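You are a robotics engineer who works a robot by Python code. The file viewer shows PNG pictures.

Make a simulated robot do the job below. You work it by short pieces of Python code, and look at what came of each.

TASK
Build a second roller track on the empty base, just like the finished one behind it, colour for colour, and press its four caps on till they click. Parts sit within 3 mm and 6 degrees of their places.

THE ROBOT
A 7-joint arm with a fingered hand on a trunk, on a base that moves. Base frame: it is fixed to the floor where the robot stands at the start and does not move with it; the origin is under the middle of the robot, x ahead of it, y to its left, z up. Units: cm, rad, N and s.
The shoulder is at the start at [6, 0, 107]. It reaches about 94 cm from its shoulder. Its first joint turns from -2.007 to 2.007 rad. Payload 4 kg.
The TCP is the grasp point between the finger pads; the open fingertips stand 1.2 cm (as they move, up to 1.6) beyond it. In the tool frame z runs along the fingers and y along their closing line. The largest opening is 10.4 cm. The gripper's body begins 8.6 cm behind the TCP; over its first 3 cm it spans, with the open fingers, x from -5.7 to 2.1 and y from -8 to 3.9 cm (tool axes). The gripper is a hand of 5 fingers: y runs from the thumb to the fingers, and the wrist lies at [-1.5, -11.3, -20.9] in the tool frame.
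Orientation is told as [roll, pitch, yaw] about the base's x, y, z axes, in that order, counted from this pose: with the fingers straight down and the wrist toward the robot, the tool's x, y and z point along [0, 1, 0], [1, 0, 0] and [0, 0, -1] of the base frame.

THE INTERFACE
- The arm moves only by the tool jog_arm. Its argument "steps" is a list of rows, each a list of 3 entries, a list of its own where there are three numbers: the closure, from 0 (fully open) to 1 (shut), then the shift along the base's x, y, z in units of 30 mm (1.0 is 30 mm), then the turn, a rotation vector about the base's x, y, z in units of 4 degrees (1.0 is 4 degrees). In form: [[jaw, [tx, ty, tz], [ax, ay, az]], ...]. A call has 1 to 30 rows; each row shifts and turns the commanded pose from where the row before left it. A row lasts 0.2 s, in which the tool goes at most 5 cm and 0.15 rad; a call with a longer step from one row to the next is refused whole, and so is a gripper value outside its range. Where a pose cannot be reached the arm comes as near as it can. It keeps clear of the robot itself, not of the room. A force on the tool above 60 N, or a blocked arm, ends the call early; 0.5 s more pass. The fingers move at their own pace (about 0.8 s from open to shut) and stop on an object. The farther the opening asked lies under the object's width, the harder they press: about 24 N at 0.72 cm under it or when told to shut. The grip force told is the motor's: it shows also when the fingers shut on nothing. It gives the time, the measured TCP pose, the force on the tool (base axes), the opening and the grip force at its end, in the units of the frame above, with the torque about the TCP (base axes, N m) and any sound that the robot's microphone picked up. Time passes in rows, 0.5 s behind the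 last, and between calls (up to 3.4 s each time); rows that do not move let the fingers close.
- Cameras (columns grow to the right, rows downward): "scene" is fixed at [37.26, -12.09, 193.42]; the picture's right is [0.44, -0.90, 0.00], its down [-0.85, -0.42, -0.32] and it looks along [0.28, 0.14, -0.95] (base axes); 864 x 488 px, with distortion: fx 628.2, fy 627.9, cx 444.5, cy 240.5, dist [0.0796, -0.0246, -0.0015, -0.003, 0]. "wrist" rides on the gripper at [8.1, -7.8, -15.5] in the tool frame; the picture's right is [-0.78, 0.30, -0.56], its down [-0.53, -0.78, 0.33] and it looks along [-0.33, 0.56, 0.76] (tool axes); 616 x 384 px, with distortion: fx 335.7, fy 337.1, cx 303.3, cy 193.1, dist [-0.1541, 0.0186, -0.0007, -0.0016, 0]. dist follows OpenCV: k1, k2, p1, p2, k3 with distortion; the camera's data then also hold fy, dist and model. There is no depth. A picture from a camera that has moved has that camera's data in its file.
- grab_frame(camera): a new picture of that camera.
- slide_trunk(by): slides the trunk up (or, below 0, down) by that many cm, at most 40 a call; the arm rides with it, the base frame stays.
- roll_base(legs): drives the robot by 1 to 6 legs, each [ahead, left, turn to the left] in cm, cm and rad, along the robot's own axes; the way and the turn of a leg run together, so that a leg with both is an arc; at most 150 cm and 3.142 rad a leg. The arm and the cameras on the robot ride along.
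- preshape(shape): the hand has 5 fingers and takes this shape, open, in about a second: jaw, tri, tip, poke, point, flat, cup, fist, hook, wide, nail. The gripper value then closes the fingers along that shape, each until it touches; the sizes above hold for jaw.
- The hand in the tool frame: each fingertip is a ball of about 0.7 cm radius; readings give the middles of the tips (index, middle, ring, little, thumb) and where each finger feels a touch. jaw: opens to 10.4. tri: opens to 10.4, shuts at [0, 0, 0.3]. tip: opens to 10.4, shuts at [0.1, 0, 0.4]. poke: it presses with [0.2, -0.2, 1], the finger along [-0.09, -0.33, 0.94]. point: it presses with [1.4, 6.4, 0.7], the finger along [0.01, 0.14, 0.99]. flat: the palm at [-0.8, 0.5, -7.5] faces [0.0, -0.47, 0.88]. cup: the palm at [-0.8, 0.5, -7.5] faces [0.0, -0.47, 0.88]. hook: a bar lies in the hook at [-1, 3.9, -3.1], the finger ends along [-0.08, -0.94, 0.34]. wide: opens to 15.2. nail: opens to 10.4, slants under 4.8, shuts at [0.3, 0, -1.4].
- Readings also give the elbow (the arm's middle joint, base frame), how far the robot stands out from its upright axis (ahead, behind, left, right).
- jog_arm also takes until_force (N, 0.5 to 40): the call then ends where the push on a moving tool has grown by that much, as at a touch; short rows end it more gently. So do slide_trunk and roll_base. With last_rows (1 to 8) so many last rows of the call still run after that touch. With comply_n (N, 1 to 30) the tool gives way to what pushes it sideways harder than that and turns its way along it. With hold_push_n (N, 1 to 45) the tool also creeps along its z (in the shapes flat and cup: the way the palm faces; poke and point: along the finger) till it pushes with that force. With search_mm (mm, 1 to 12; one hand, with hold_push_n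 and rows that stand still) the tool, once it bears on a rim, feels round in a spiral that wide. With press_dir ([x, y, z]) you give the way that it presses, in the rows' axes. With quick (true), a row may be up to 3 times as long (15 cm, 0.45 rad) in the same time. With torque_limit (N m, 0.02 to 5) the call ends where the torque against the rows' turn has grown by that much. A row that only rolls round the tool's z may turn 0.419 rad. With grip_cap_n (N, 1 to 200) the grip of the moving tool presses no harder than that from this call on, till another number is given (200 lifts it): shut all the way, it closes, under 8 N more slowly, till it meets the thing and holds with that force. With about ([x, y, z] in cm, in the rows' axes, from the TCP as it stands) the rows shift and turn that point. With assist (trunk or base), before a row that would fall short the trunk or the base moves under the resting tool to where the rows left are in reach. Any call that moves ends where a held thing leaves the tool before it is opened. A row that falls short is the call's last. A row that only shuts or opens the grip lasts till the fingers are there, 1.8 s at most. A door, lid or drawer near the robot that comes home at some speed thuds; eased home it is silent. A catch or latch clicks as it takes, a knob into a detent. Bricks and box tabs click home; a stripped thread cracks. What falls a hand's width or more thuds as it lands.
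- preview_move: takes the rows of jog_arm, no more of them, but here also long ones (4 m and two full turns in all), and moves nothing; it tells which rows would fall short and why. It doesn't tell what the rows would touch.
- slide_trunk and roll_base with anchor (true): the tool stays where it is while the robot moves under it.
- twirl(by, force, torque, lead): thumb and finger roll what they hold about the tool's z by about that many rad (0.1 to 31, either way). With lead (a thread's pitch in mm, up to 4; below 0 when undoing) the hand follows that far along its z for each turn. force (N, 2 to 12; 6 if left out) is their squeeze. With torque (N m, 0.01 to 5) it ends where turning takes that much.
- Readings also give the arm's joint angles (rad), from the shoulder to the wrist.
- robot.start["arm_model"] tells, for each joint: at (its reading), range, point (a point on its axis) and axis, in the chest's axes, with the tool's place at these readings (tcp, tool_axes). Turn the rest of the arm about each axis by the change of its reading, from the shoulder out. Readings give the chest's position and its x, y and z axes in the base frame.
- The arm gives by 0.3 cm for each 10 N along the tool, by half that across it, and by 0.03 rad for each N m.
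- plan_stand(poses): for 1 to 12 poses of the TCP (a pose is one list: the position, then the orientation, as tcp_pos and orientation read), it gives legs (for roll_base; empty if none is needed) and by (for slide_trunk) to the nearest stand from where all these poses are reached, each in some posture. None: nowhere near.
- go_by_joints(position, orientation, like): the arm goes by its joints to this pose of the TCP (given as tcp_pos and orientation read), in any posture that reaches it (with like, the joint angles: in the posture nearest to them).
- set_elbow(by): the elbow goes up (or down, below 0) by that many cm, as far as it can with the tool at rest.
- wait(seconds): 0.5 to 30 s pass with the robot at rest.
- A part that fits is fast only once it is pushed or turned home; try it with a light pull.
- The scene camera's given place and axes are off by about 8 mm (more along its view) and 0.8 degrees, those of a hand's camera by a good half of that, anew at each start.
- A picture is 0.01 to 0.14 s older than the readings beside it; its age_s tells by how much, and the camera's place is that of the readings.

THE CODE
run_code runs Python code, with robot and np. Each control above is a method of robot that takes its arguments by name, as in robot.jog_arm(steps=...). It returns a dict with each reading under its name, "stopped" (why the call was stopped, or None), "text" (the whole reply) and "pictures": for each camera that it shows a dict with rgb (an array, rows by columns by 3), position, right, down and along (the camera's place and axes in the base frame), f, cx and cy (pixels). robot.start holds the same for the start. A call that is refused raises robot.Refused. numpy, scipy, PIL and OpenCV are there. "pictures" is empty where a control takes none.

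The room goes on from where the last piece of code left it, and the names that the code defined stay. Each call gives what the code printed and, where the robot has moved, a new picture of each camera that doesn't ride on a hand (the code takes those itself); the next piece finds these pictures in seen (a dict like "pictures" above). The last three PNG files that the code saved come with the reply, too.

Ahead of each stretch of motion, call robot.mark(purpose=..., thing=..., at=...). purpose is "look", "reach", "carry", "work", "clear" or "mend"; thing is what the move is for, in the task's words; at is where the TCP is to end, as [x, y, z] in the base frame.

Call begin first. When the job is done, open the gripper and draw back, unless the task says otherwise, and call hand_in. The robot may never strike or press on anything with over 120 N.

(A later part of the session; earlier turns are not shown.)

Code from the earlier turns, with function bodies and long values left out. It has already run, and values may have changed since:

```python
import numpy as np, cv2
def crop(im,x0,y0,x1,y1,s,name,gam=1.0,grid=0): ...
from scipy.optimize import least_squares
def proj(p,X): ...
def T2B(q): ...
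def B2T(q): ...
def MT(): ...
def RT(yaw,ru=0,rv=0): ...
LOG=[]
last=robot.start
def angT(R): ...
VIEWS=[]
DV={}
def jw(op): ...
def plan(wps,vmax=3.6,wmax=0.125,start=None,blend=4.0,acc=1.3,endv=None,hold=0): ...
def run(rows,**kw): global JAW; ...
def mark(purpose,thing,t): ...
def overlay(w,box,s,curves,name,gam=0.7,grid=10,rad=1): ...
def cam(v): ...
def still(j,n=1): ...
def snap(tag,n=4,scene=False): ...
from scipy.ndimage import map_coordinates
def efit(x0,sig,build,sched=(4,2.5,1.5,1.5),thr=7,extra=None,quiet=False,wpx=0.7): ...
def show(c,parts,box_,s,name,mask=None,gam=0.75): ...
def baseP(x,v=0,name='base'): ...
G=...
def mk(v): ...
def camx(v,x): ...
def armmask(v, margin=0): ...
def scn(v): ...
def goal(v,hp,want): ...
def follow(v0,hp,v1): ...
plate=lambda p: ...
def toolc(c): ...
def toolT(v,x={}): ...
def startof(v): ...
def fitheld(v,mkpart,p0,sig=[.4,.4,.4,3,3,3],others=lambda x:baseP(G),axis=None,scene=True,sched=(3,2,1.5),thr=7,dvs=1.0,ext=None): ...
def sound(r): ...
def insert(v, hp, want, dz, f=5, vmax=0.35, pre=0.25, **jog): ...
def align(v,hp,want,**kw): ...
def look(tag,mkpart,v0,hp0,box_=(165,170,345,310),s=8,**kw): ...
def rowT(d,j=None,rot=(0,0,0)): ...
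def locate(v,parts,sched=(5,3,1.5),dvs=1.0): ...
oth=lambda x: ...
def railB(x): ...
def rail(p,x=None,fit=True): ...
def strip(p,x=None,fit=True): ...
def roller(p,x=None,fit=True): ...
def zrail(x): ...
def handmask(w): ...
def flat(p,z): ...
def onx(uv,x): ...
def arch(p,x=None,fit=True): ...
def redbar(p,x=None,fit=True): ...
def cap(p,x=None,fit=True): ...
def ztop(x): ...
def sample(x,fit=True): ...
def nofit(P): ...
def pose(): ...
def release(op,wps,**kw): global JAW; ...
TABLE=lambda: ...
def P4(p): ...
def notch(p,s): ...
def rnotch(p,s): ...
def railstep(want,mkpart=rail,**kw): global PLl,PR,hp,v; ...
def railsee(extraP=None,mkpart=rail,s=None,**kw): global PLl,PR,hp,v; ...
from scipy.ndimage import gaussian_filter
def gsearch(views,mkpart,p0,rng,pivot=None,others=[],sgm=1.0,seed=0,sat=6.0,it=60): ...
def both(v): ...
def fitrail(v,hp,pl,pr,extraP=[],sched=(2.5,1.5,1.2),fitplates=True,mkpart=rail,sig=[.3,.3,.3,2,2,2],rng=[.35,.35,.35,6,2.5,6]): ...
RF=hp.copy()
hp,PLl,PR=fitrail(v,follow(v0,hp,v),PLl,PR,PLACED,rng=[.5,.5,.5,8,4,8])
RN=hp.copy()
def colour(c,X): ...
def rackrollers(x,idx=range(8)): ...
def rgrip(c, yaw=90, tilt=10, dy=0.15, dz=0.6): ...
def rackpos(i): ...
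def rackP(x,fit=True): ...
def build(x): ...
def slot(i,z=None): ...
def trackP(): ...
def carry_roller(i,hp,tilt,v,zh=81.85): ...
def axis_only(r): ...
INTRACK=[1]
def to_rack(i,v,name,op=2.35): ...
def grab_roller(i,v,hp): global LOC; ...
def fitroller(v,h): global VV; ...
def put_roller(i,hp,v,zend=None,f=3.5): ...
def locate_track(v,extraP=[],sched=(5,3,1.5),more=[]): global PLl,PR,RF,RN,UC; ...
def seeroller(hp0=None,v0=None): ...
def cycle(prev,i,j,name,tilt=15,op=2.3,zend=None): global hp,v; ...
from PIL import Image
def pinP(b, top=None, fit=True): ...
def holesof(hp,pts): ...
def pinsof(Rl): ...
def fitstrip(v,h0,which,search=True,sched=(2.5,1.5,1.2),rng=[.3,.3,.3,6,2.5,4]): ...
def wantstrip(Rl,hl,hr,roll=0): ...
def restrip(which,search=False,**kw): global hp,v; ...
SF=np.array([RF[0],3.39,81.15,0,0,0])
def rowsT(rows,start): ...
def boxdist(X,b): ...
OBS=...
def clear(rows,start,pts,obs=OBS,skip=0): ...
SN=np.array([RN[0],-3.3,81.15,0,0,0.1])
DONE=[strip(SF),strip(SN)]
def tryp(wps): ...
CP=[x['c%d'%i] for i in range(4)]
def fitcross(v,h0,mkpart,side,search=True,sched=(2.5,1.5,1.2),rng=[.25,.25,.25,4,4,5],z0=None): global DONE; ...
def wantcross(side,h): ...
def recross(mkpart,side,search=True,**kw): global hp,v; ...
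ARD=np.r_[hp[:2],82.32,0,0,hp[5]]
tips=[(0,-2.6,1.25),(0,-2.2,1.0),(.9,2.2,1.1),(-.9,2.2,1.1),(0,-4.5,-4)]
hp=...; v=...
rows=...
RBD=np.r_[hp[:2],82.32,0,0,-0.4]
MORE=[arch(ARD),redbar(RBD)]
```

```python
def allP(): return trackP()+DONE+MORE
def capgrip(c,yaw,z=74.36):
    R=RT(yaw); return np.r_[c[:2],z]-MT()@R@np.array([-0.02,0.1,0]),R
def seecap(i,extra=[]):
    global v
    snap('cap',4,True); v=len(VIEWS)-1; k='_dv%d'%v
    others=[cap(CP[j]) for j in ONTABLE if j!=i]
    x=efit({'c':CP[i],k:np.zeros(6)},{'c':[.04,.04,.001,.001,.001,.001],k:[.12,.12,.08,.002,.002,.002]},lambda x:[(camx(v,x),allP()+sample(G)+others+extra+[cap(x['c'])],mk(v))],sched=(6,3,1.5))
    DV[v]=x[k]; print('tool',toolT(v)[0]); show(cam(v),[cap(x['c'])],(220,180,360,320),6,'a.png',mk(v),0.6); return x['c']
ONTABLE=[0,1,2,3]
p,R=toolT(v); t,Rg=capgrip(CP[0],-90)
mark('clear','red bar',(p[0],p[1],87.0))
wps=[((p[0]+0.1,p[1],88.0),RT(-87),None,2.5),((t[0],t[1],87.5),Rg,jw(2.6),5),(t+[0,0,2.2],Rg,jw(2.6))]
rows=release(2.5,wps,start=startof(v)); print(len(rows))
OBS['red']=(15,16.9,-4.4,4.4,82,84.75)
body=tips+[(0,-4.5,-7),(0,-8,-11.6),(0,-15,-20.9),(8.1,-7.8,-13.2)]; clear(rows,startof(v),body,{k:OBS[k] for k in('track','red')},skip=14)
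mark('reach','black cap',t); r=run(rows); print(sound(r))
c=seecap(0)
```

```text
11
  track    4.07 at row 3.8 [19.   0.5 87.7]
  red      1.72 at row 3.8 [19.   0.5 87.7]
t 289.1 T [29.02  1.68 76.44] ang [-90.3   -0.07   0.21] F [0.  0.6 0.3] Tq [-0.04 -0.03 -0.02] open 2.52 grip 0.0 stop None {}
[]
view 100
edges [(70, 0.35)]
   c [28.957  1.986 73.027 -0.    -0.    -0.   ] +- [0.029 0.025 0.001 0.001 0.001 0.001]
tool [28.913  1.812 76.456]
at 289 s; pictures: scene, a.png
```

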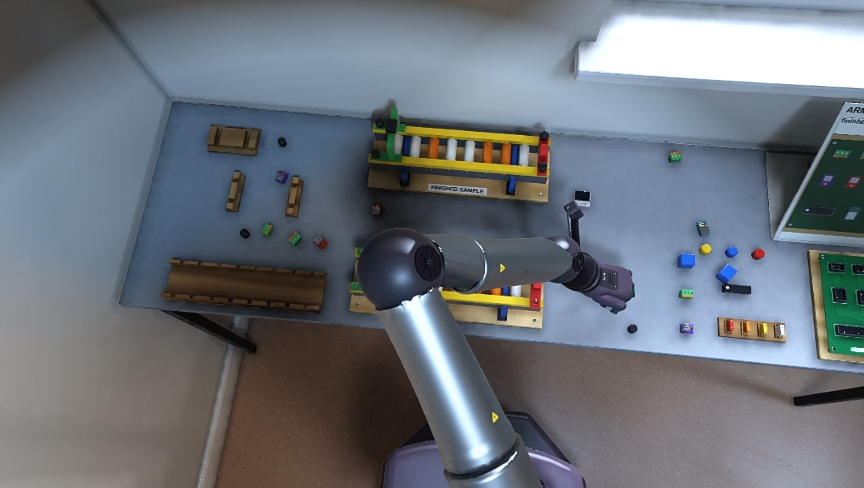

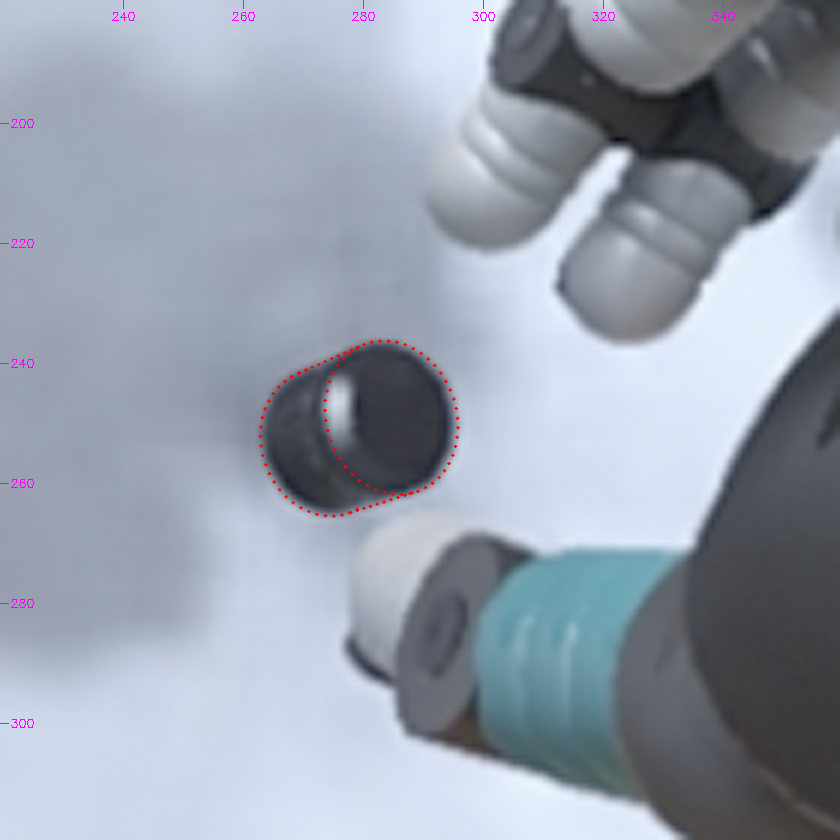

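```python
CP[0]=c
xx=efit({'c':c,'cR':.78,'cH':1.36},{'c':[.1,.1,.001,.001,.001,.001],'cR':.05,'cH':.1},lambda x:[(cam(v),[cap(x['c'],{**G,'cR':x['cR'],'cH':x['cH']})],mk(v))],sched=(2,1.5))
def grabcap(i,yaw,force=15,z=74.36):
    global v,hp
    t,Rg=capgrip(CP[i],yaw,z)
    r=run(plan([(t+[0,0,1.3],Rg,jw(2.5),0.5),(t,Rg,jw(2.4))],start=startof(v),vmax=0.6,acc=0.6),until_force=3)
    snap('cappre',3,False); v=len(VIEWS)-1
    locate(v,allP()+sample(G)+[cap(CP[j]) for j in ONTABLE]); p,R=toolT(v); d=t-p; print(d)
    if np.linalg.norm(d)>0.4: print('OFF'); return
    r=run(([rowT(d)] if np.linalg.norm(d)>0.12 else [])+still(1.0),grip_cap_n=force)
    ONTABLE.remove(i)
    snap('capgrip',5,True); v=len(VIEWS)-1
    hp,VV=fitheld(v,cap,CP[i],sig=[.2,.2,.02,2,2,.001],others=lambda x:allP()+sample(G)+[cap(CP[j]) for j in ONTABLE],sched=(4,2.5,1.5),scene=False)
    p,R=toolT(v); print('cap in tool',R.T@(hp[:3]-p)); print(last['fingertips'])
    show(cam(v),VV[0][1],(240,180,360,300),7,'a.png',mk(v),0.6)
grabcap(0,-90)
```

```text
edges [(52, 0.16)]
   c [28.969  1.977 73.027  0.    -0.    -0.   ] +- [0.016 0.016 0.001 0.001 0.001 0.001]
   cR 0.774 +- [0.009]
   cH 1.312 +- [0.039]
t 290.6 T [28.95  1.98 74.44] ang [-89.79  -0.09   0.28] F [ 1.   0.3 -0.3] Tq [0.01 0.03 0.  ] open 2.52 grip 0.1 stop None {}
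view 101
edges [(52, 0.37)]
  dv [-0.068  0.015 -0.056  0.368  0.931 -0.108] tool [28.824  2.045 74.427]
[ 0.034 -0.039 -0.067]
t 292.5 T [29.    1.97 74.4 ] ang [-89.78  -0.1    0.28] F [ 0.3  0.5 -0.5] Tq [-0.01 -0.01 -0.01] open 1.08 grip 10.2 stop None {'mean force': [0.02, -0.1, 0.02], 'touch': [[0.43, 0.83, 0.22], [-0.58, 0.65, 0.31], None, None, [0.08, -0.59, 0.21]]}
view 102
edges [(19, 0.14)]
   hp [29.094  1.868 73.028 -0.915  0.676 -0.   ] +- [0.087 0.082 0.02  0.96  1.418 0.001]
  dv [-0.024  0.01  -0.003  0.12   0.413 -0.102] touch [] tool [28.921  1.981 74.374]
cap in tool [-0.112  0.179  1.345]
[[0.92, 1.06, 0.39], [-0.94, 1.04, 0.27], [-2.5, -0.71, -6.25], [-3.63, -0.7, -6.8], [0.1, -1.17, 0.23]]
at 292 s; pictures: scene, a.png
```

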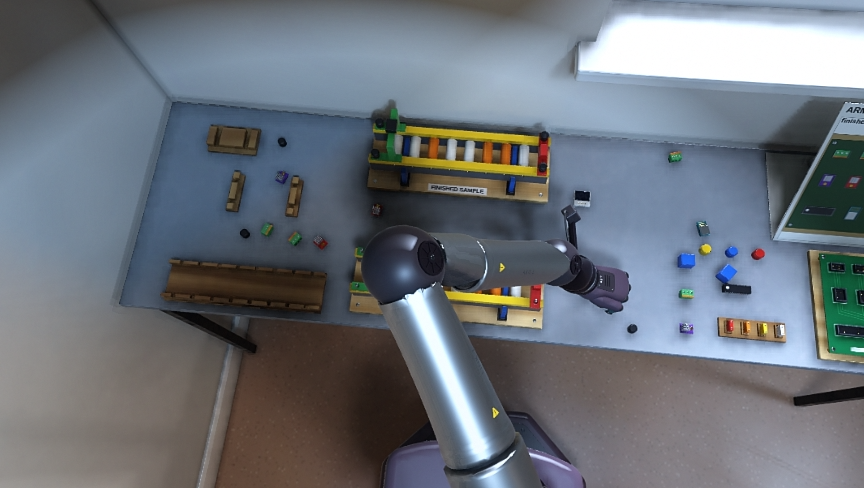

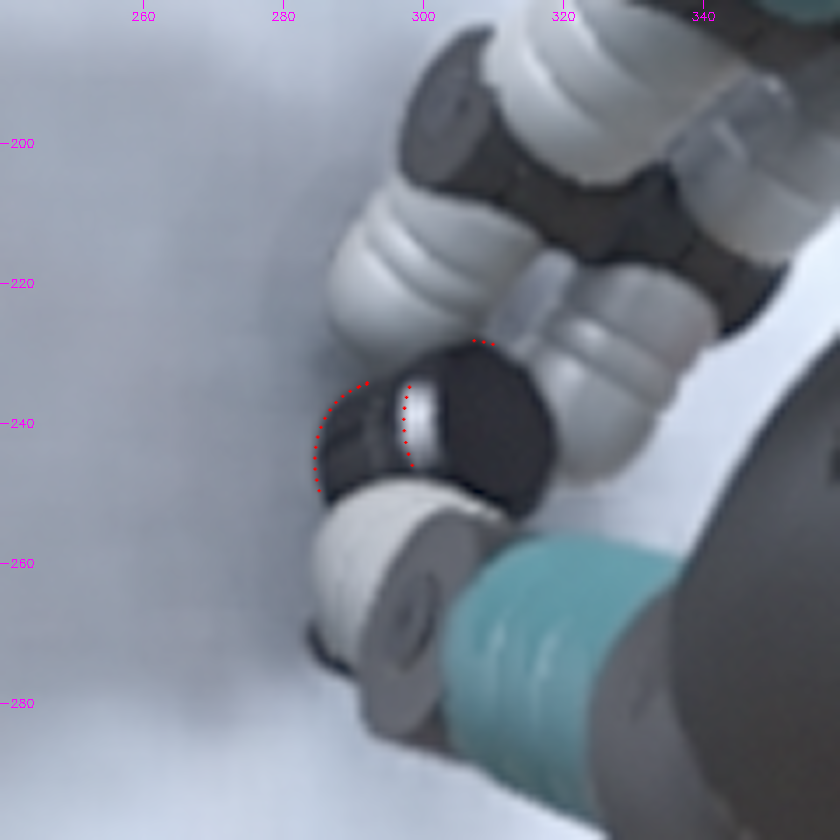

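```python
from scipy.spatial import ConvexHull
CR,CH,CRR=0.78,1.44,0.25
def capcloud(hp):
    a=np.linspace(0,2*np.pi,120,endpoint=False); prof=[(CR,0.0)]+[(CR-CRR+CRR*np.cos(t),CH-CRR+CRR*np.sin(t)) for t in np.linspace(0,np.pi/2,7)]
    return np.concatenate([np.c_[r*np.cos(a),r*np.sin(a),z+0*a] for r,z in prof])
def capsil(c,hp,n=70):
    uv=proj(c,T2B(holesof(hp,capcloud(hp)))); h=uv[ConvexHull(uv).vertices]; h=np.vstack([h,h[:1]])
    s=np.r_[0,np.cumsum(np.linalg.norm(np.diff(h,axis=0),axis=1))]; t=np.linspace(0,s[-1],n,endpoint=False)
    f=lambda t:np.c_[np.interp(t%s[-1],s,h[:,0]),np.interp(t%s[-1],s,h[:,1])]
    P=f(t); T=f(t+0.7)-f(t-0.7); N=np.c_[T[:,1],-T[:,0]]; N/=np.linalg.norm(N,axis=1)[:,None]
    if ((P-P.mean(0))*N).sum()<0: N=-N
    return P,N
def thumbhide(v,P,c=None):
    p,R=toolT(v); c=cam(v); th=np.array(VIEWS[v]['read']['fingertips'][4]); th=np.array([0.02,th[1],0.3]); hid=np.zeros(len(P),bool)
    for t in np.linspace(0,1,8):
        X=T2B(p+R@(th+t*np.array([0,-1.6,-1.8]))); uv=proj(c,X)[0]; d=(X-c['position'])@c['along']; hid|=np.linalg.norm(P-uv,axis=1)<(0.72+0.15*t)*c['f']/d+2.5
    return hid
def fitcap(v,h0,sig=[.15,.15,.04,2,2],hide=True,touch=True,name='a.png'):
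    c=cam(v); g=gaussian_filter(np.sqrt(c['rgb'].astype(np.float32).max(2)),0.6); h0=np.array(h0,float); h=h0.copy(); sig=np.array(sig)
    for rngpx in (4,2.5,1.5,1.5):
        P,N=capsil(c,h); k=~thumbhide(v,P) if hide else np.ones(len(P),bool); P,N=P[k],N[k]
        s=np.arange(-rngpx-1,rngpx+1.01,0.1); Q=P[:,None]+s[None,:,None]*N[:,None]
        I=map_coordinates(g,[Q[...,1],Q[...,0]],order=3); D=I[:,10:]-I[:,:-10]; j=D[:,5:-5].argmax(1)+5; st=D[np.arange(len(P)),j]
        ok=(st>0.35)&(j>5)&(j<D.shape[1]-6); E=(P+s[j+5][:,None]*N)[ok]; Nn=N[ok]; W=np.clip(st[ok]/1.0,0,1)
        def res(z,raw=False):
            hh=h0+np.r_[z*sig,0]; uv=proj(c,T2B(holesof(hh,capcloud(hh)))); r=(uv@Nn.T).max(0)-(E*Nn).sum(1)
            if raw: return r
            r=r*W/0.5; r=np.sign(r)*np.sqrt(np.log1p(r*r)); return np.r_[r,z]
        o=least_squares(res,(h-h0)[:5]/sig,diff_step=None,x_scale=1,method='lm'); h=h0+np.r_[o.x*sig,0]
    r=res(o.x,True); p,R=toolT(v); print('cap',h.round(3),'n',len(r),'mean %.2f sd %.2f'%(r.mean(),r.std()),'in tool',(R.T@(h[:3]-p)).round(3))
    P,N=capsil(c,h); m=P.mean(0).astype(int); overlay(c,(m[0]-45,m[1]-40,m[0]+45,m[1]+40),9,[(P,(255,0,0)),(E,(0,255,0))],name,0.6,20)
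    return h
for CH in (1.36,1.44,1.52):
    h=fitcap(100,CP[0],[.15,.15,.001,.001,.001],hide=True,name='b.png')
CH=1.44
h=fitcap(102,np.r_[hp[:3],0,0,0],[.15,.15,.01,1,1])
```

```text
cap [29.002  1.953 73.027 -0.     0.    -0.   ] n 70 mean -0.04 sd 0.16 in tool [0.142 0.102 3.429]
cap [28.984  1.972 73.027  0.    -0.    -0.   ] n 70 mean 0.18 sd 0.10 in tool [0.16  0.084 3.429]
cap [28.976  1.979 73.027 -0.    -0.    -0.   ] n 70 mean 0.39 sd 0.25 in tool [0.167 0.076 3.429]
cap [29.124  1.868 73.027 -1.058  0.398  0.   ] n 49 mean 0.12 sd 0.26 in tool [-0.111  0.21   1.347]
at 292 s; pictures: b.png, a.png
```

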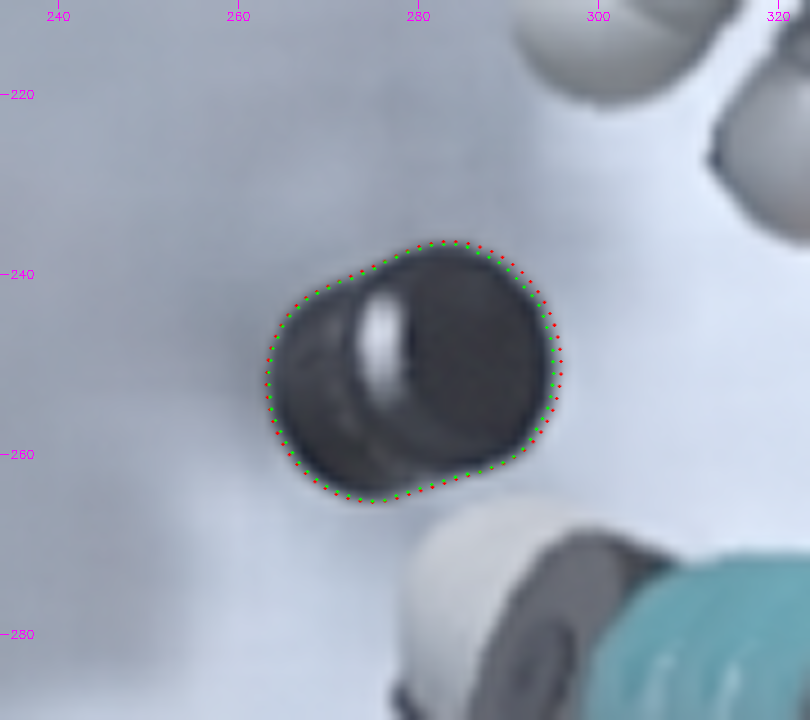

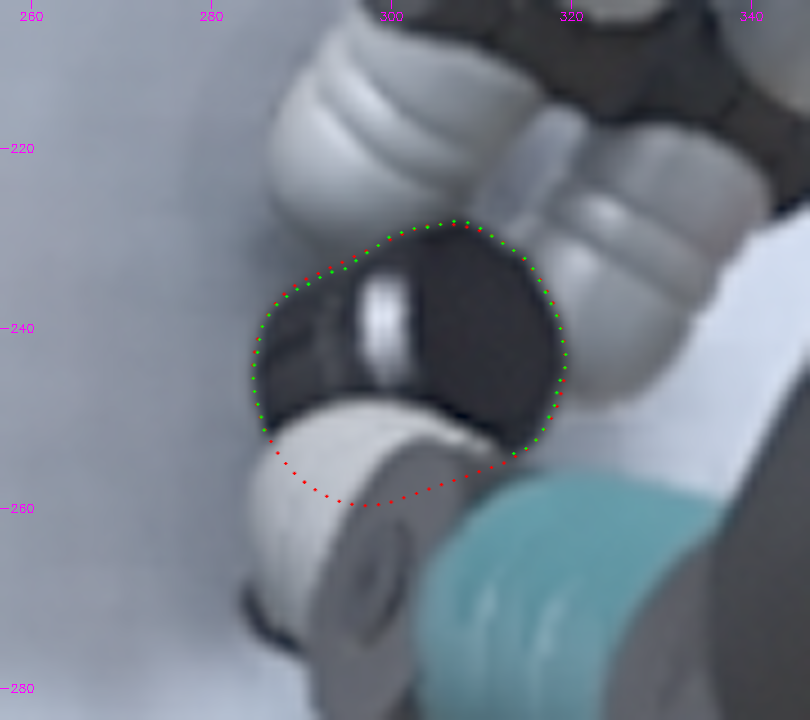

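```python
CH=1.42; CR=0.772; hp=fitcap(102,h,[.15,.15,.01,1,1])
def pinat(side,far): return pinsof(RF if far else RN)[side]
def seeheld(side,far,fitpins=True):
    global v,hp,DONE
    v0=v; snap('c',6,True); v=len(VIEWS)-1; k='_dv%d'%v; am=armmask(v)
    h0=follow(v0,hp,v); locate(v,allP()+sample(G)+[cap(CP[j]) for j in ONTABLE]+nofit([cap(h0)]))
    stat=baseP(G)+[plate(PLl),plate(PR)]+nofit([roller(np.r_[slot(i),0,0,0]) for i in INTRACK])+sample(G)+MORE[2:]+nofit([cap(follow(v0,hp,v))])
    def build(x):
        P=stat+[rail(x['rf']),rail(x['rn']),strip(x['sf']),strip(x['sn']),arch(x['ar']),redbar(x['rb'])]; return [(camx(v,x),P,mk(v)),(scn(v),P,am,0.7)]
    sr=[.04,.02,.005,0.4,.01,.03]; ss=[.05,.05,.005,.1,.005,.1]; sa=[.06,.06,.01,.1,.1,.7]
    x=efit({'rf':RF.copy(),'rn':RN.copy(),'sf':SF.copy(),'sn':SN.copy(),'ar':ARD.copy(),'rb':RBD.copy(),k:DV[v].copy()},{'rf':sr,'rn':sr,'sf':ss,'sn':ss,'ar':sa,'rb':sa,k:[.05,.05,.05,.001,.001,.001]},build,sched=(2,1.5),thr=6,quiet=True)
    DV[v]=x[k]; RF[:]=x['rf']; RN[:]=x['rn']; SF[:]=x['sf']; SN[:]=x['sn']; ARD[:]=x['ar']; RBD[:]=x['rb']; DONE=[strip(SF),strip(SN)]; MORE[:2]=[arch(ARD),redbar(RBD)]
    h0=follow(v0,hp,v); print('expected',h0.round(3)); hp=fitcap(v,h0,[.1,.1,.05,2,2])
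    pin=pinat(side,far); hole=holesof(RBD if side else ARD,[(0,G['nv']*(1 if far else -1),0)])[0]; sh=holesof(SF if far else SN,[(16*(2*side-1),0,0)])[0]
    print('pin',pin.round(3),'bar hole',hole.round(3),'strip hole',sh.round(3),'cap-pin',(hp[:3]-pin).round(3),'tool',toolT(v)[0])
    show(cam(v),allP()+[cap(hp)],(190,150,400,340),5,'b.png',mk(v),0.7)
pin=pinat(1,True); want=np.r_[pin+[0,0,0.45],0,0,hp[5]]; t,Rn=goal(v,hp,want); p,R=toolT(v); print(t,angT(Rn))
wps=[((p[0]-0.2,p[1],83.0),MT().T@R,None,4),((23,2.8,87.6),Rn,None,4),((t[0]+0.4,t[1],87.3),Rn,None,1.2),(t,Rn,None)]
rows=plan(wps,start=startof(v),vmax=3.0,acc=0.9,wmax=0.11); print(len(rows)); clear(rows,startof(v),body+[(0,0.2,1.35)],{k:OBS[k] for k in('track','red')})
mark('carry','black cap',t-[0,0,1.25]); r=run(rows); print(sound(r))
seeheld(1,True)
```

```text
cap [29.132  1.862 73.028 -1.065  0.891  0.   ] n 49 mean -0.03 sd 0.26 in tool [-0.117  0.218  1.346]
[15.707  3.419 85.739] [-89.802   0.946  -0.61 ]
12
  track    1.99 at row 12.0 [15.7  3.4 85.7]
  red      0.00 at row 11.2 [15.8  3.4 86. ]
t 295.8 T [15.9   3.46 85.72] ang [-89.75   0.89  -0.76] F [ 0.4 -0.   0.6] Tq [ 0.04 -0.    0.01] open 0.99 grip 15.0 stop None {'touch': [[0.55, 0.81, 0.33], [-0.56, 0.78, 0.28], None, None, [0.04, -0.63, 0.23]]}
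[]
view 103
edges [(717, 0.36)]
  dv [-0.201  0.117 -0.132 -0.09  -2.453 -2.386] tool [15.617  3.558 85.746]
expected [15.875  3.461 84.419 -0.085 -0.193 -0.029]
cap [15.89   3.451 84.437  0.336  0.583 -0.029] n 48 mean -0.04 sd 0.31 in tool [-0.127  0.233  1.327]
pin [15.943  3.299 83.944] bar hole [15.994  3.292 82.321] strip hole [15.984  3.411 81.147] cap-pin [-0.053  0.151  0.493] tool [15.638  3.557 85.763]
at 296 s; pictures: scene, a.png, b.png
```

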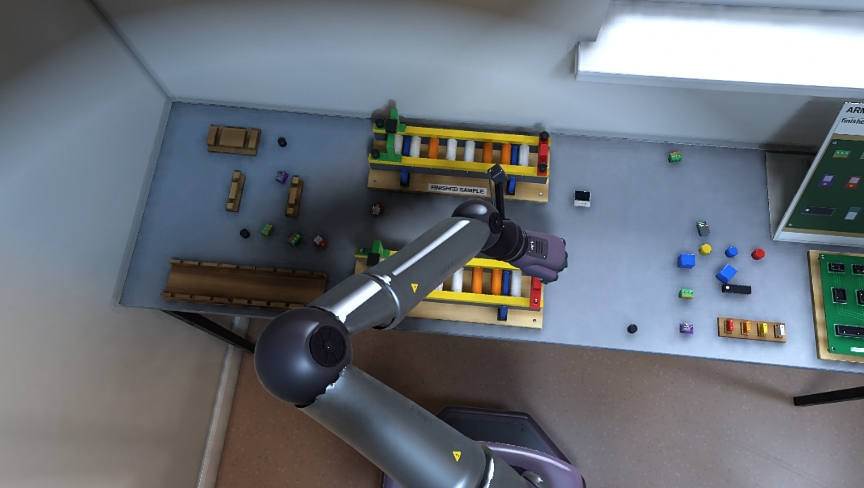

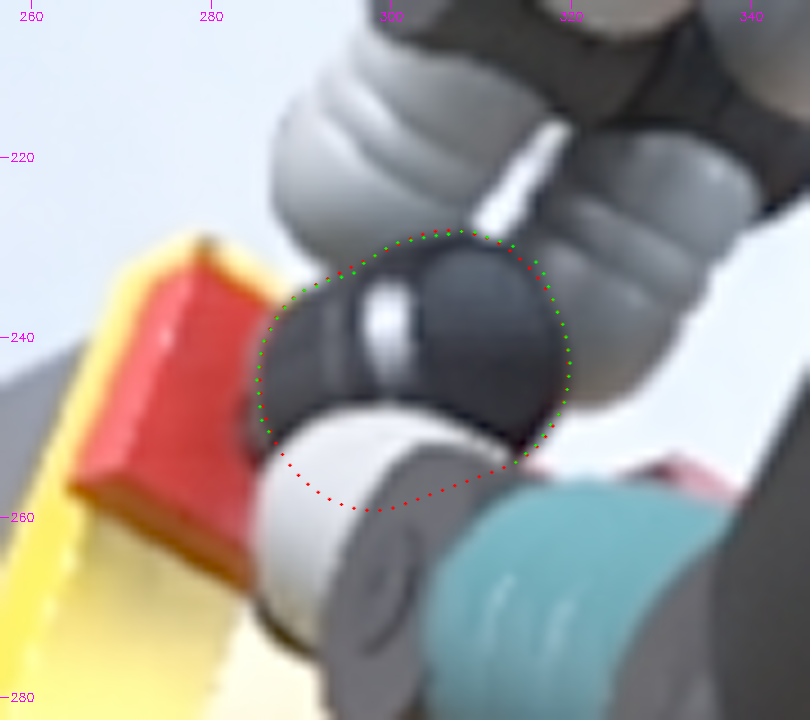

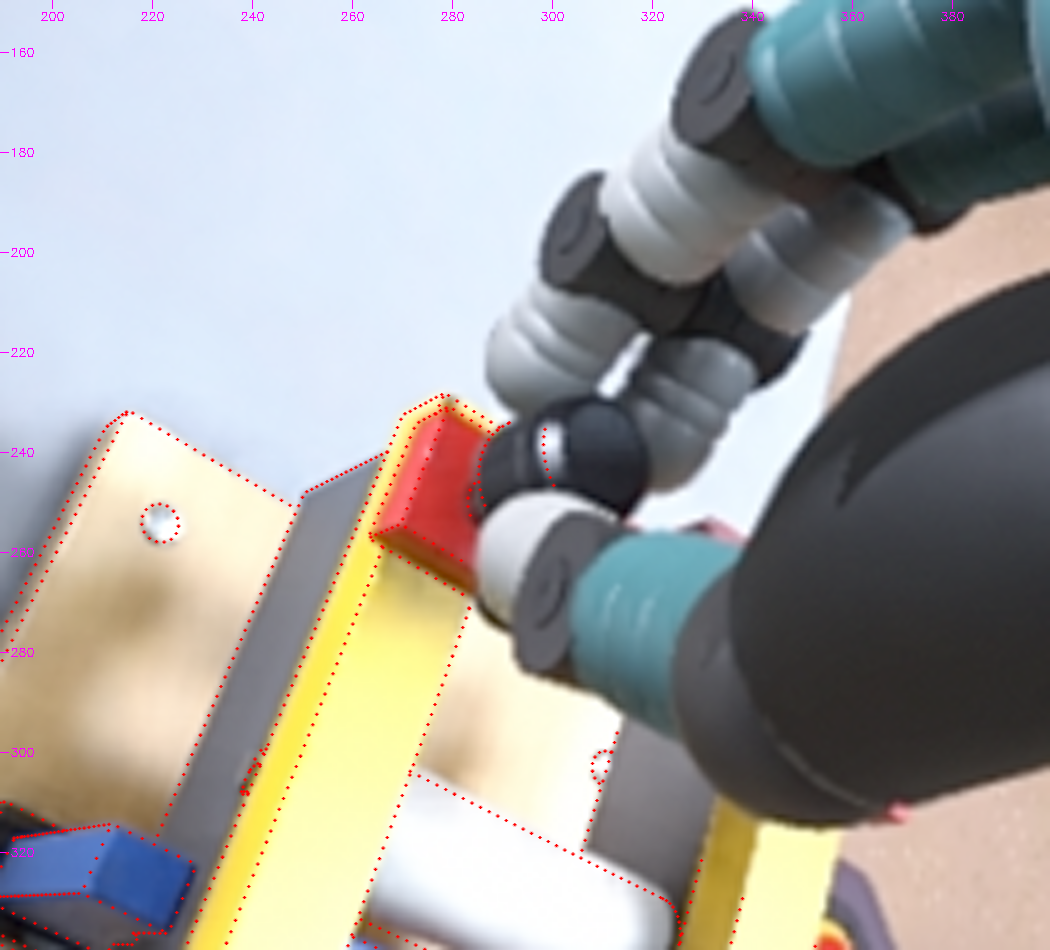

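```python
d=np.array([15.965,3.335])-hp[:2]
rows=[rowT((d[0],d[1],-0.2))]+[rowT((0,0.0,-0.12))]+[rowT((0,0.0,-0.15))]*6
r=run(rows,until_force=3); print(sound(r))
seeheld(1,True)
```

```text
t 297.9 T [15.75  3.25 84.55] ang [-89.82   0.91  -0.83] F [1.  0.5 0.3] Tq [-0.   -0.01  0.03] open 0.99 grip 15.1 stop None {'touch': [[0.58, 0.8, 0.38], [-0.64, 0.83, 0.26], None, None, [0.03, -0.66, 0.22]]}
[]
view 104
edges [(716, 0.35)]
  dv [-0.182 -0.138 -0.173 -0.785 -0.856  0.625] tool [15.673  3.423 84.651]
expected [15.947  3.321 83.326  0.371  0.535  0.003]
cap [15.925  3.328 83.339  0.568  1.374  0.003] n 49 mean -0.06 sd 0.31 in tool [-0.121  0.211  1.314]
pin [15.949  3.298 83.945] bar hole [15.982  3.298 82.32 ] strip hole [15.957  3.407 81.147] cap-pin [-0.024  0.03  -0.605] tool [15.694  3.427 84.652]
at 298 s; pictures: scene, a.png, b.png
```

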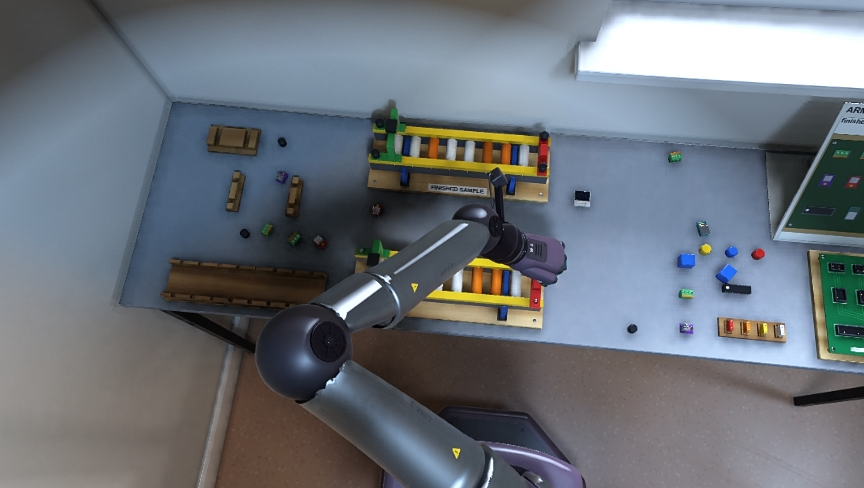

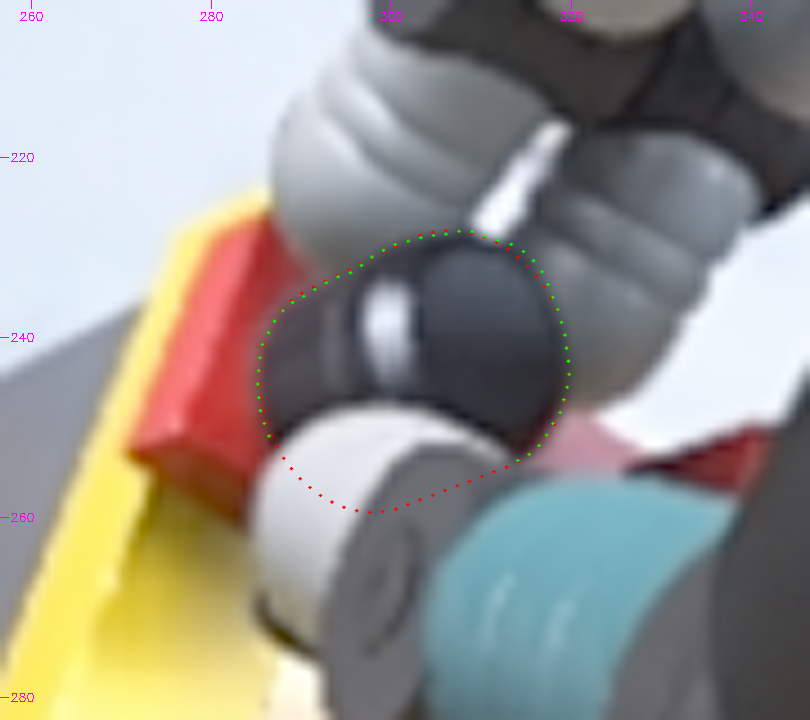

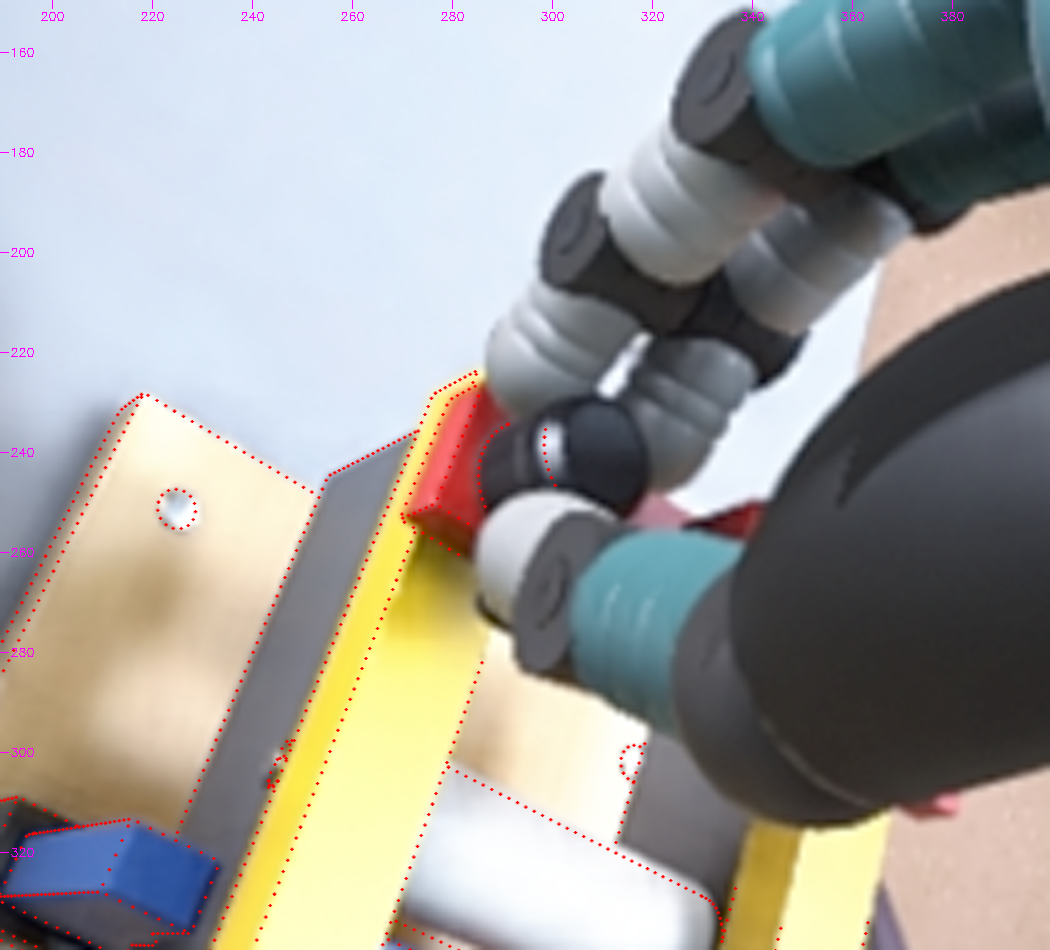

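```python
mark('work','black cap',toolT(v)[0]-[0,0,0.2])
r=run([rowT((0,0.0,-0.08))]*7,until_force=7); print(r['text']); print(r.keys())
seeheld(1,True)
```

```text
t 299.6 T [15.91  3.25 84.19] ang [-89.78   0.95  -0.83] F [ 0.3 -0.7  6.5] Tq [-0.01 -0.02 -0.01] open 1.06 grip 15.3 stop None {'touch': [[0.49, 0.68, 0.21], [-0.61, 0.73, 0.29], None, None, [0.06, -0.58, 0.01]]}
clock: 299.6
tcp_pos: [73.05, -12.94, 84.2]
orientation: [0.017, -0.015, -1.213]
force: [-0.6, -0.5, 6.5]
ft_torque: [-0.02, 0.0, -0.01]
opening: 1.06
finger_force: 15.3
shape: tri
fingertips: [[0.8, 0.98, 0.36], [-0.85, 1.01, 0.25], [-2.56, -0.44, -6.61], [-3.73, -0.52, -7.09], [0.06, -1.16, 0.23]]
touch: [[0.49, 0.68, 0.21], [-0.61, 0.73, 0.29], -, -, [0.06, -0.58, 0.01]]
joint angles: [-0.977, 1.021, -1.042, 1.925, 0.284, 0.686, 1.532]
elbow: [40.11, 5.36, 125.23]
joints allow a turn about the tool's z of: [2.443, -6.283]
trunk travel left (down, up): [-65.2, 33.8]
robot x, y, heading: [27.48, -25.84, 0.353]
stands out: [50.2, 27.6, 33.3, 27.6]
chest position: [27.43, -25.68, 107.09]
chest axes: [[0.937, 0.3493, -0.0009], [-0.3493, 0.937, -0.0015], [0.0003, 0.0018, 1.0]]
dict_keys(['stopped', 'text', 'clock', 'tcp_pos', 'orientation', 'force', 'ft_torque', 'opening', 'finger_force', 'shape', 'fingertips', 'touch', 'joint angles', 'elbow', "joints allow a turn about the tool's z of", 'trunk travel left (down, up)', 'robot x, y, heading', 'stands out', 'chest position', 'chest axes', 'pictures'])
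view 105
edges [(708, 0.35)]
  dv [-0.158  0.036 -0.278 -1.479  0.961 -1.983] tool [15.714  3.455 84.277]
expected [15.964  3.365 82.963  0.714  1.331  0.02 ]
cap [16.067  3.228 83.046  1.689  3.36   0.02 ] n 44 mean -0.13 sd 0.31 in tool [-0.256  0.315  1.23 ]
pin [15.959  3.312 83.945] bar hole [15.982  3.302 82.32 ] strip hole [15.95   3.414 81.146] cap-pin [ 0.108 -0.083 -0.899] tool [15.731  3.461 84.275]
at 300 s; pictures: scene, a.png, b.png
```

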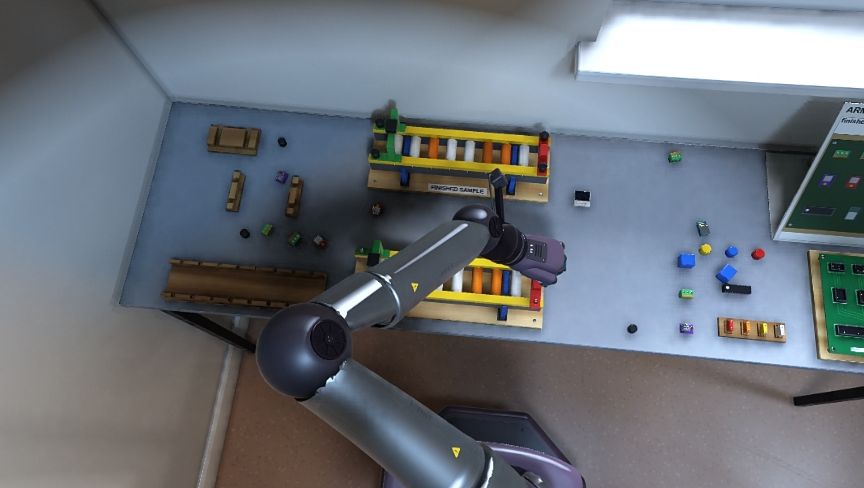

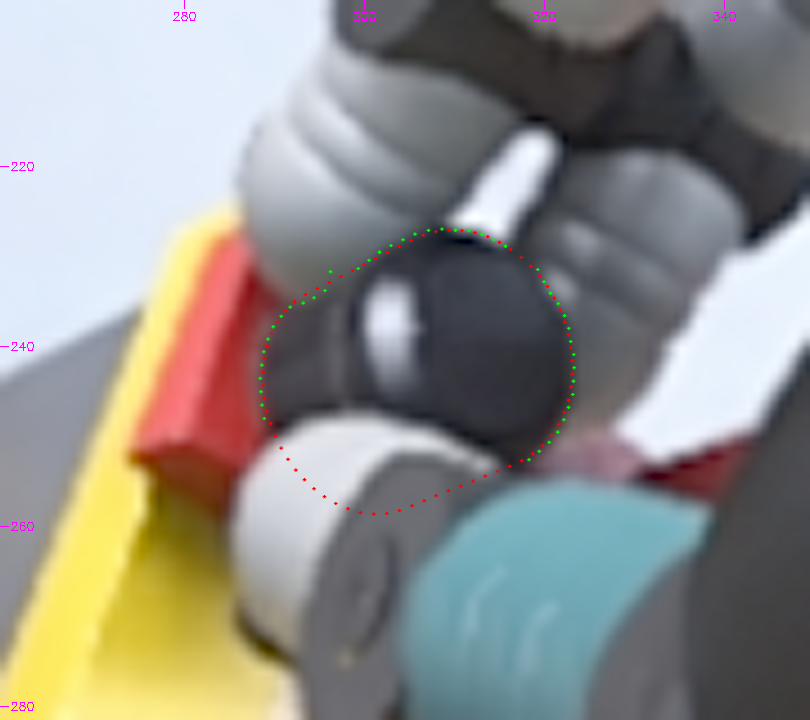

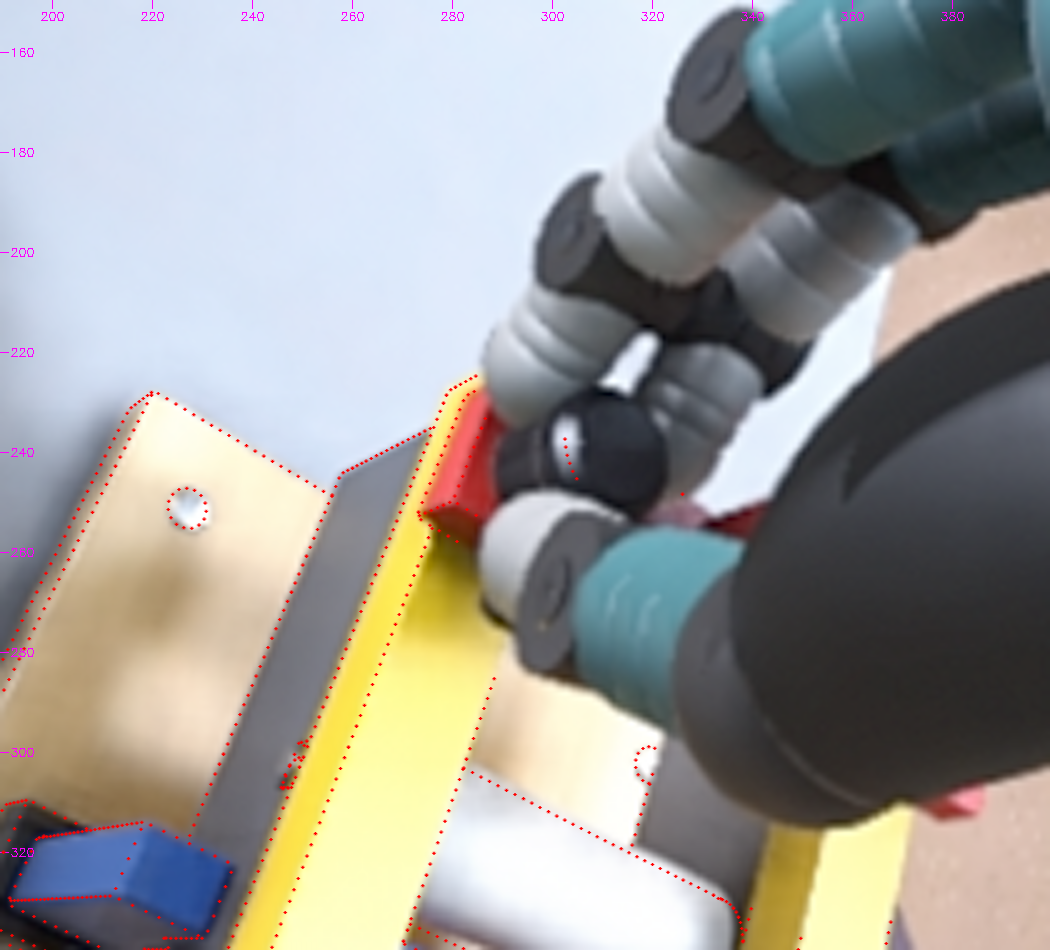

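```python
def leftend(vs,box=(340,225,420,275),name='b.png',s=8):
    ims=[crop(VIEWS[k]['scene'],*box,s,None,0.6) for k in vs]; Image.fromarray(np.hstack(ims)).save(name)
r=run([rowT((0,0.0,-0.07))]*2+still(1.0,2),until_force=6); print(sound(r),r['fingertips'],r.get('mean force'))
snap('c',4,True); v=len(VIEWS)-1
leftend([104,v])
crop(VIEWS[v],240,190,360,300,7,'a.png',0.6)
```

```text
t 300.6 T [15.96  3.3  84.13] ang [-89.78   1.01  -0.84] F [-0.2  0.2  8.7] Tq [-0.04 -0.01  0.02] open 1.1 grip 15.0 stop None {'mean force': [0.1, -0.39, 8.45], 'touch': [[0.45, 0.66, 0.32], [-0.72, 0.68, 0.21], None, None, [0.07, -0.49, 0.01]]}
[] [[0.8, 0.98, 0.36], [-0.85, 1.01, 0.25], [-2.56, -0.44, -6.61], [-3.73, -0.52, -7.09], [-0.06, -0.98, 0.21]] [0.1, -0.39, 8.45]
view 106
at 301 s; pictures: scene, b.png, a.png
```

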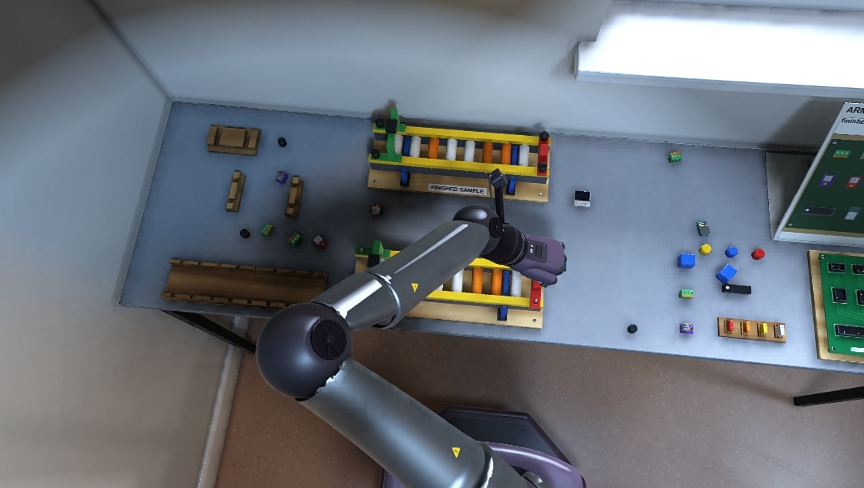

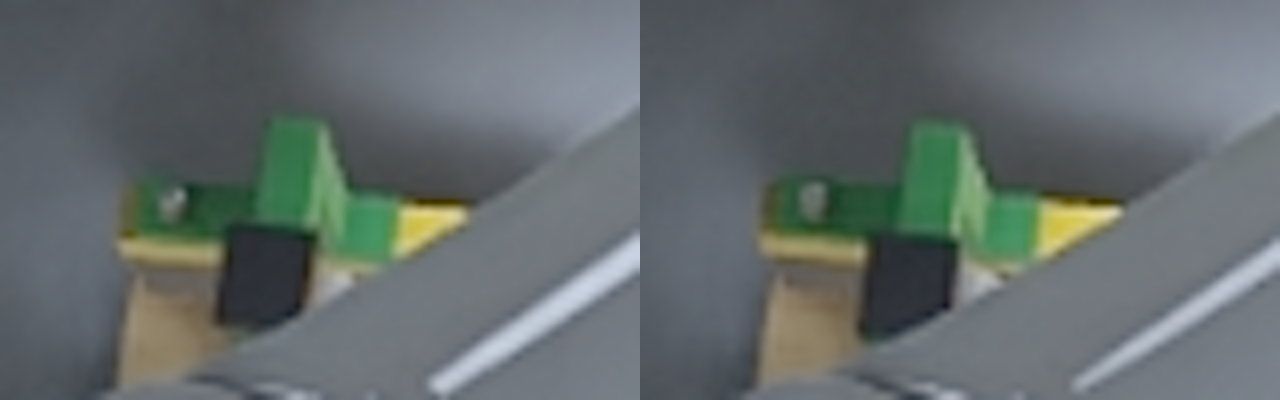

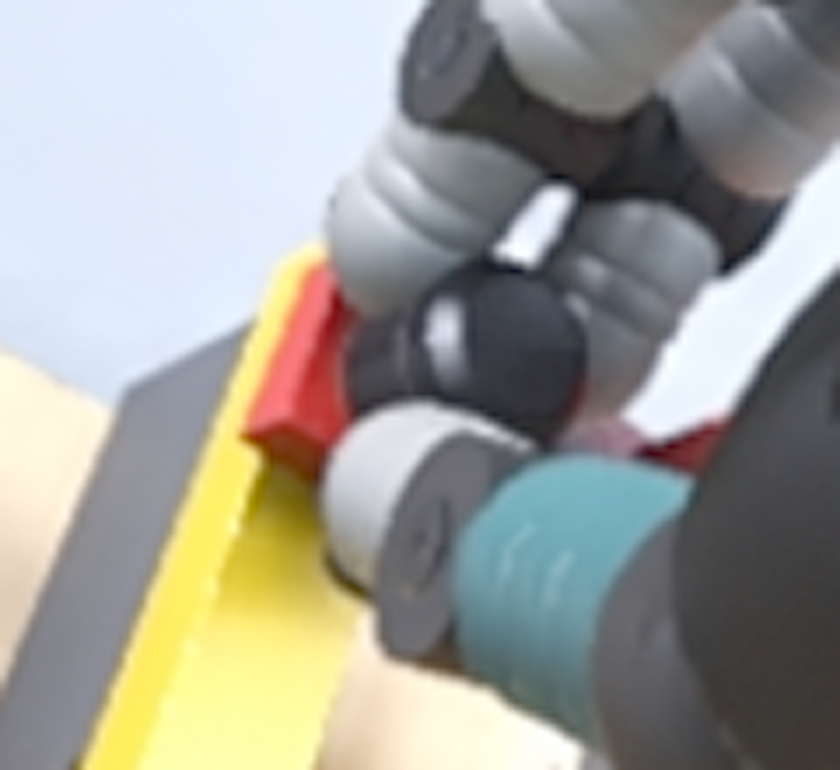

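```python
ims=[]
for k in (70,72,71):
    X=T2B([16,26-3.3,83.8]); uv=proj(cam(k),X)[0].astype(int); x0=int(np.clip(uv[0]-30,0,556)); y0=int(np.clip(uv[1]-30,0,324))
    ims.append(crop(cam(k),x0,y0,x0+60,y0+60,10,None,0.55))
Image.fromarray(np.hstack(ims)).save('a.png')
# which stored views see the sample's caps from near and from low down
out=[]
for k,w in enumerate(VIEWS):
    c=cam(k)
    for i in(-1,1):
        for j in(-1,1):
            X=T2B([16*i,26+3.3*j,83.8]); d=X-c['position']; a=d@c['along']
            if a>3 and np.hypot(d@c['right'],d@c['down'])/a<1.2:
                uv=proj(c,X)[0]
                if 12<uv[0]<604 and 12<uv[1]<372 and not mk(k)[int(uv[1]),int(uv[0])]: out.append((round(np.linalg.norm(d),1),k,i,j,round(np.degrees(np.arcsin(-d[2]/np.linalg.norm(d))))))
print(sorted(out)[:25])
```

```text
[(np.float64(19.7), 71, 1, -1, 16), (np.float64(19.7), 72, 1, -1, 16), (np.float64(20.4), 70, 1, -1, 23), (np.float64(29.1), 21, 1, 1, 13), (np.float64(29.4), 20, 1, 1, 13), (np.float64(34.9), 1, -1, -1, 55), (np.float64(38.7), 1, -1, 1, 48), (np.float64(41.4), 35, -1, -1, 25), (np.float64(43.9), 34, 1, -1, 14), (np.float64(43.9), 77, 1, 1, 18), (np.float64(44.2), 86, 1, -1, 17), (np.float64(44.6), 27, 1, 1, 13), (np.float64(44.7), 22, 1, 1, 18), (np.float64(44.7), 76, 1, 1, 20), (np.float64(44.8), 25, 1, 1, 15), (np.float64(47.3), 35, -1, 1, 22), (np.float64(47.7), 7, -1, -1, 13), (np.float64(47.7), 8, -1, -1, 13), (np.float64(47.7), 12, -1, -1, 11), (np.float64(47.8), 6, -1, -1, 13), (np.float64(47.8), 11, -1, -1, 12), (np.float64(48.0), 9, -1, -1, 13), (np.float64(48.0), 10, -1, -1, 13), (np.float64(48.1), 5, -1, -1, 16), (np.float64(49.5), 34, 1, 1, 12)]
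at 301 s; pictures: a.png
```

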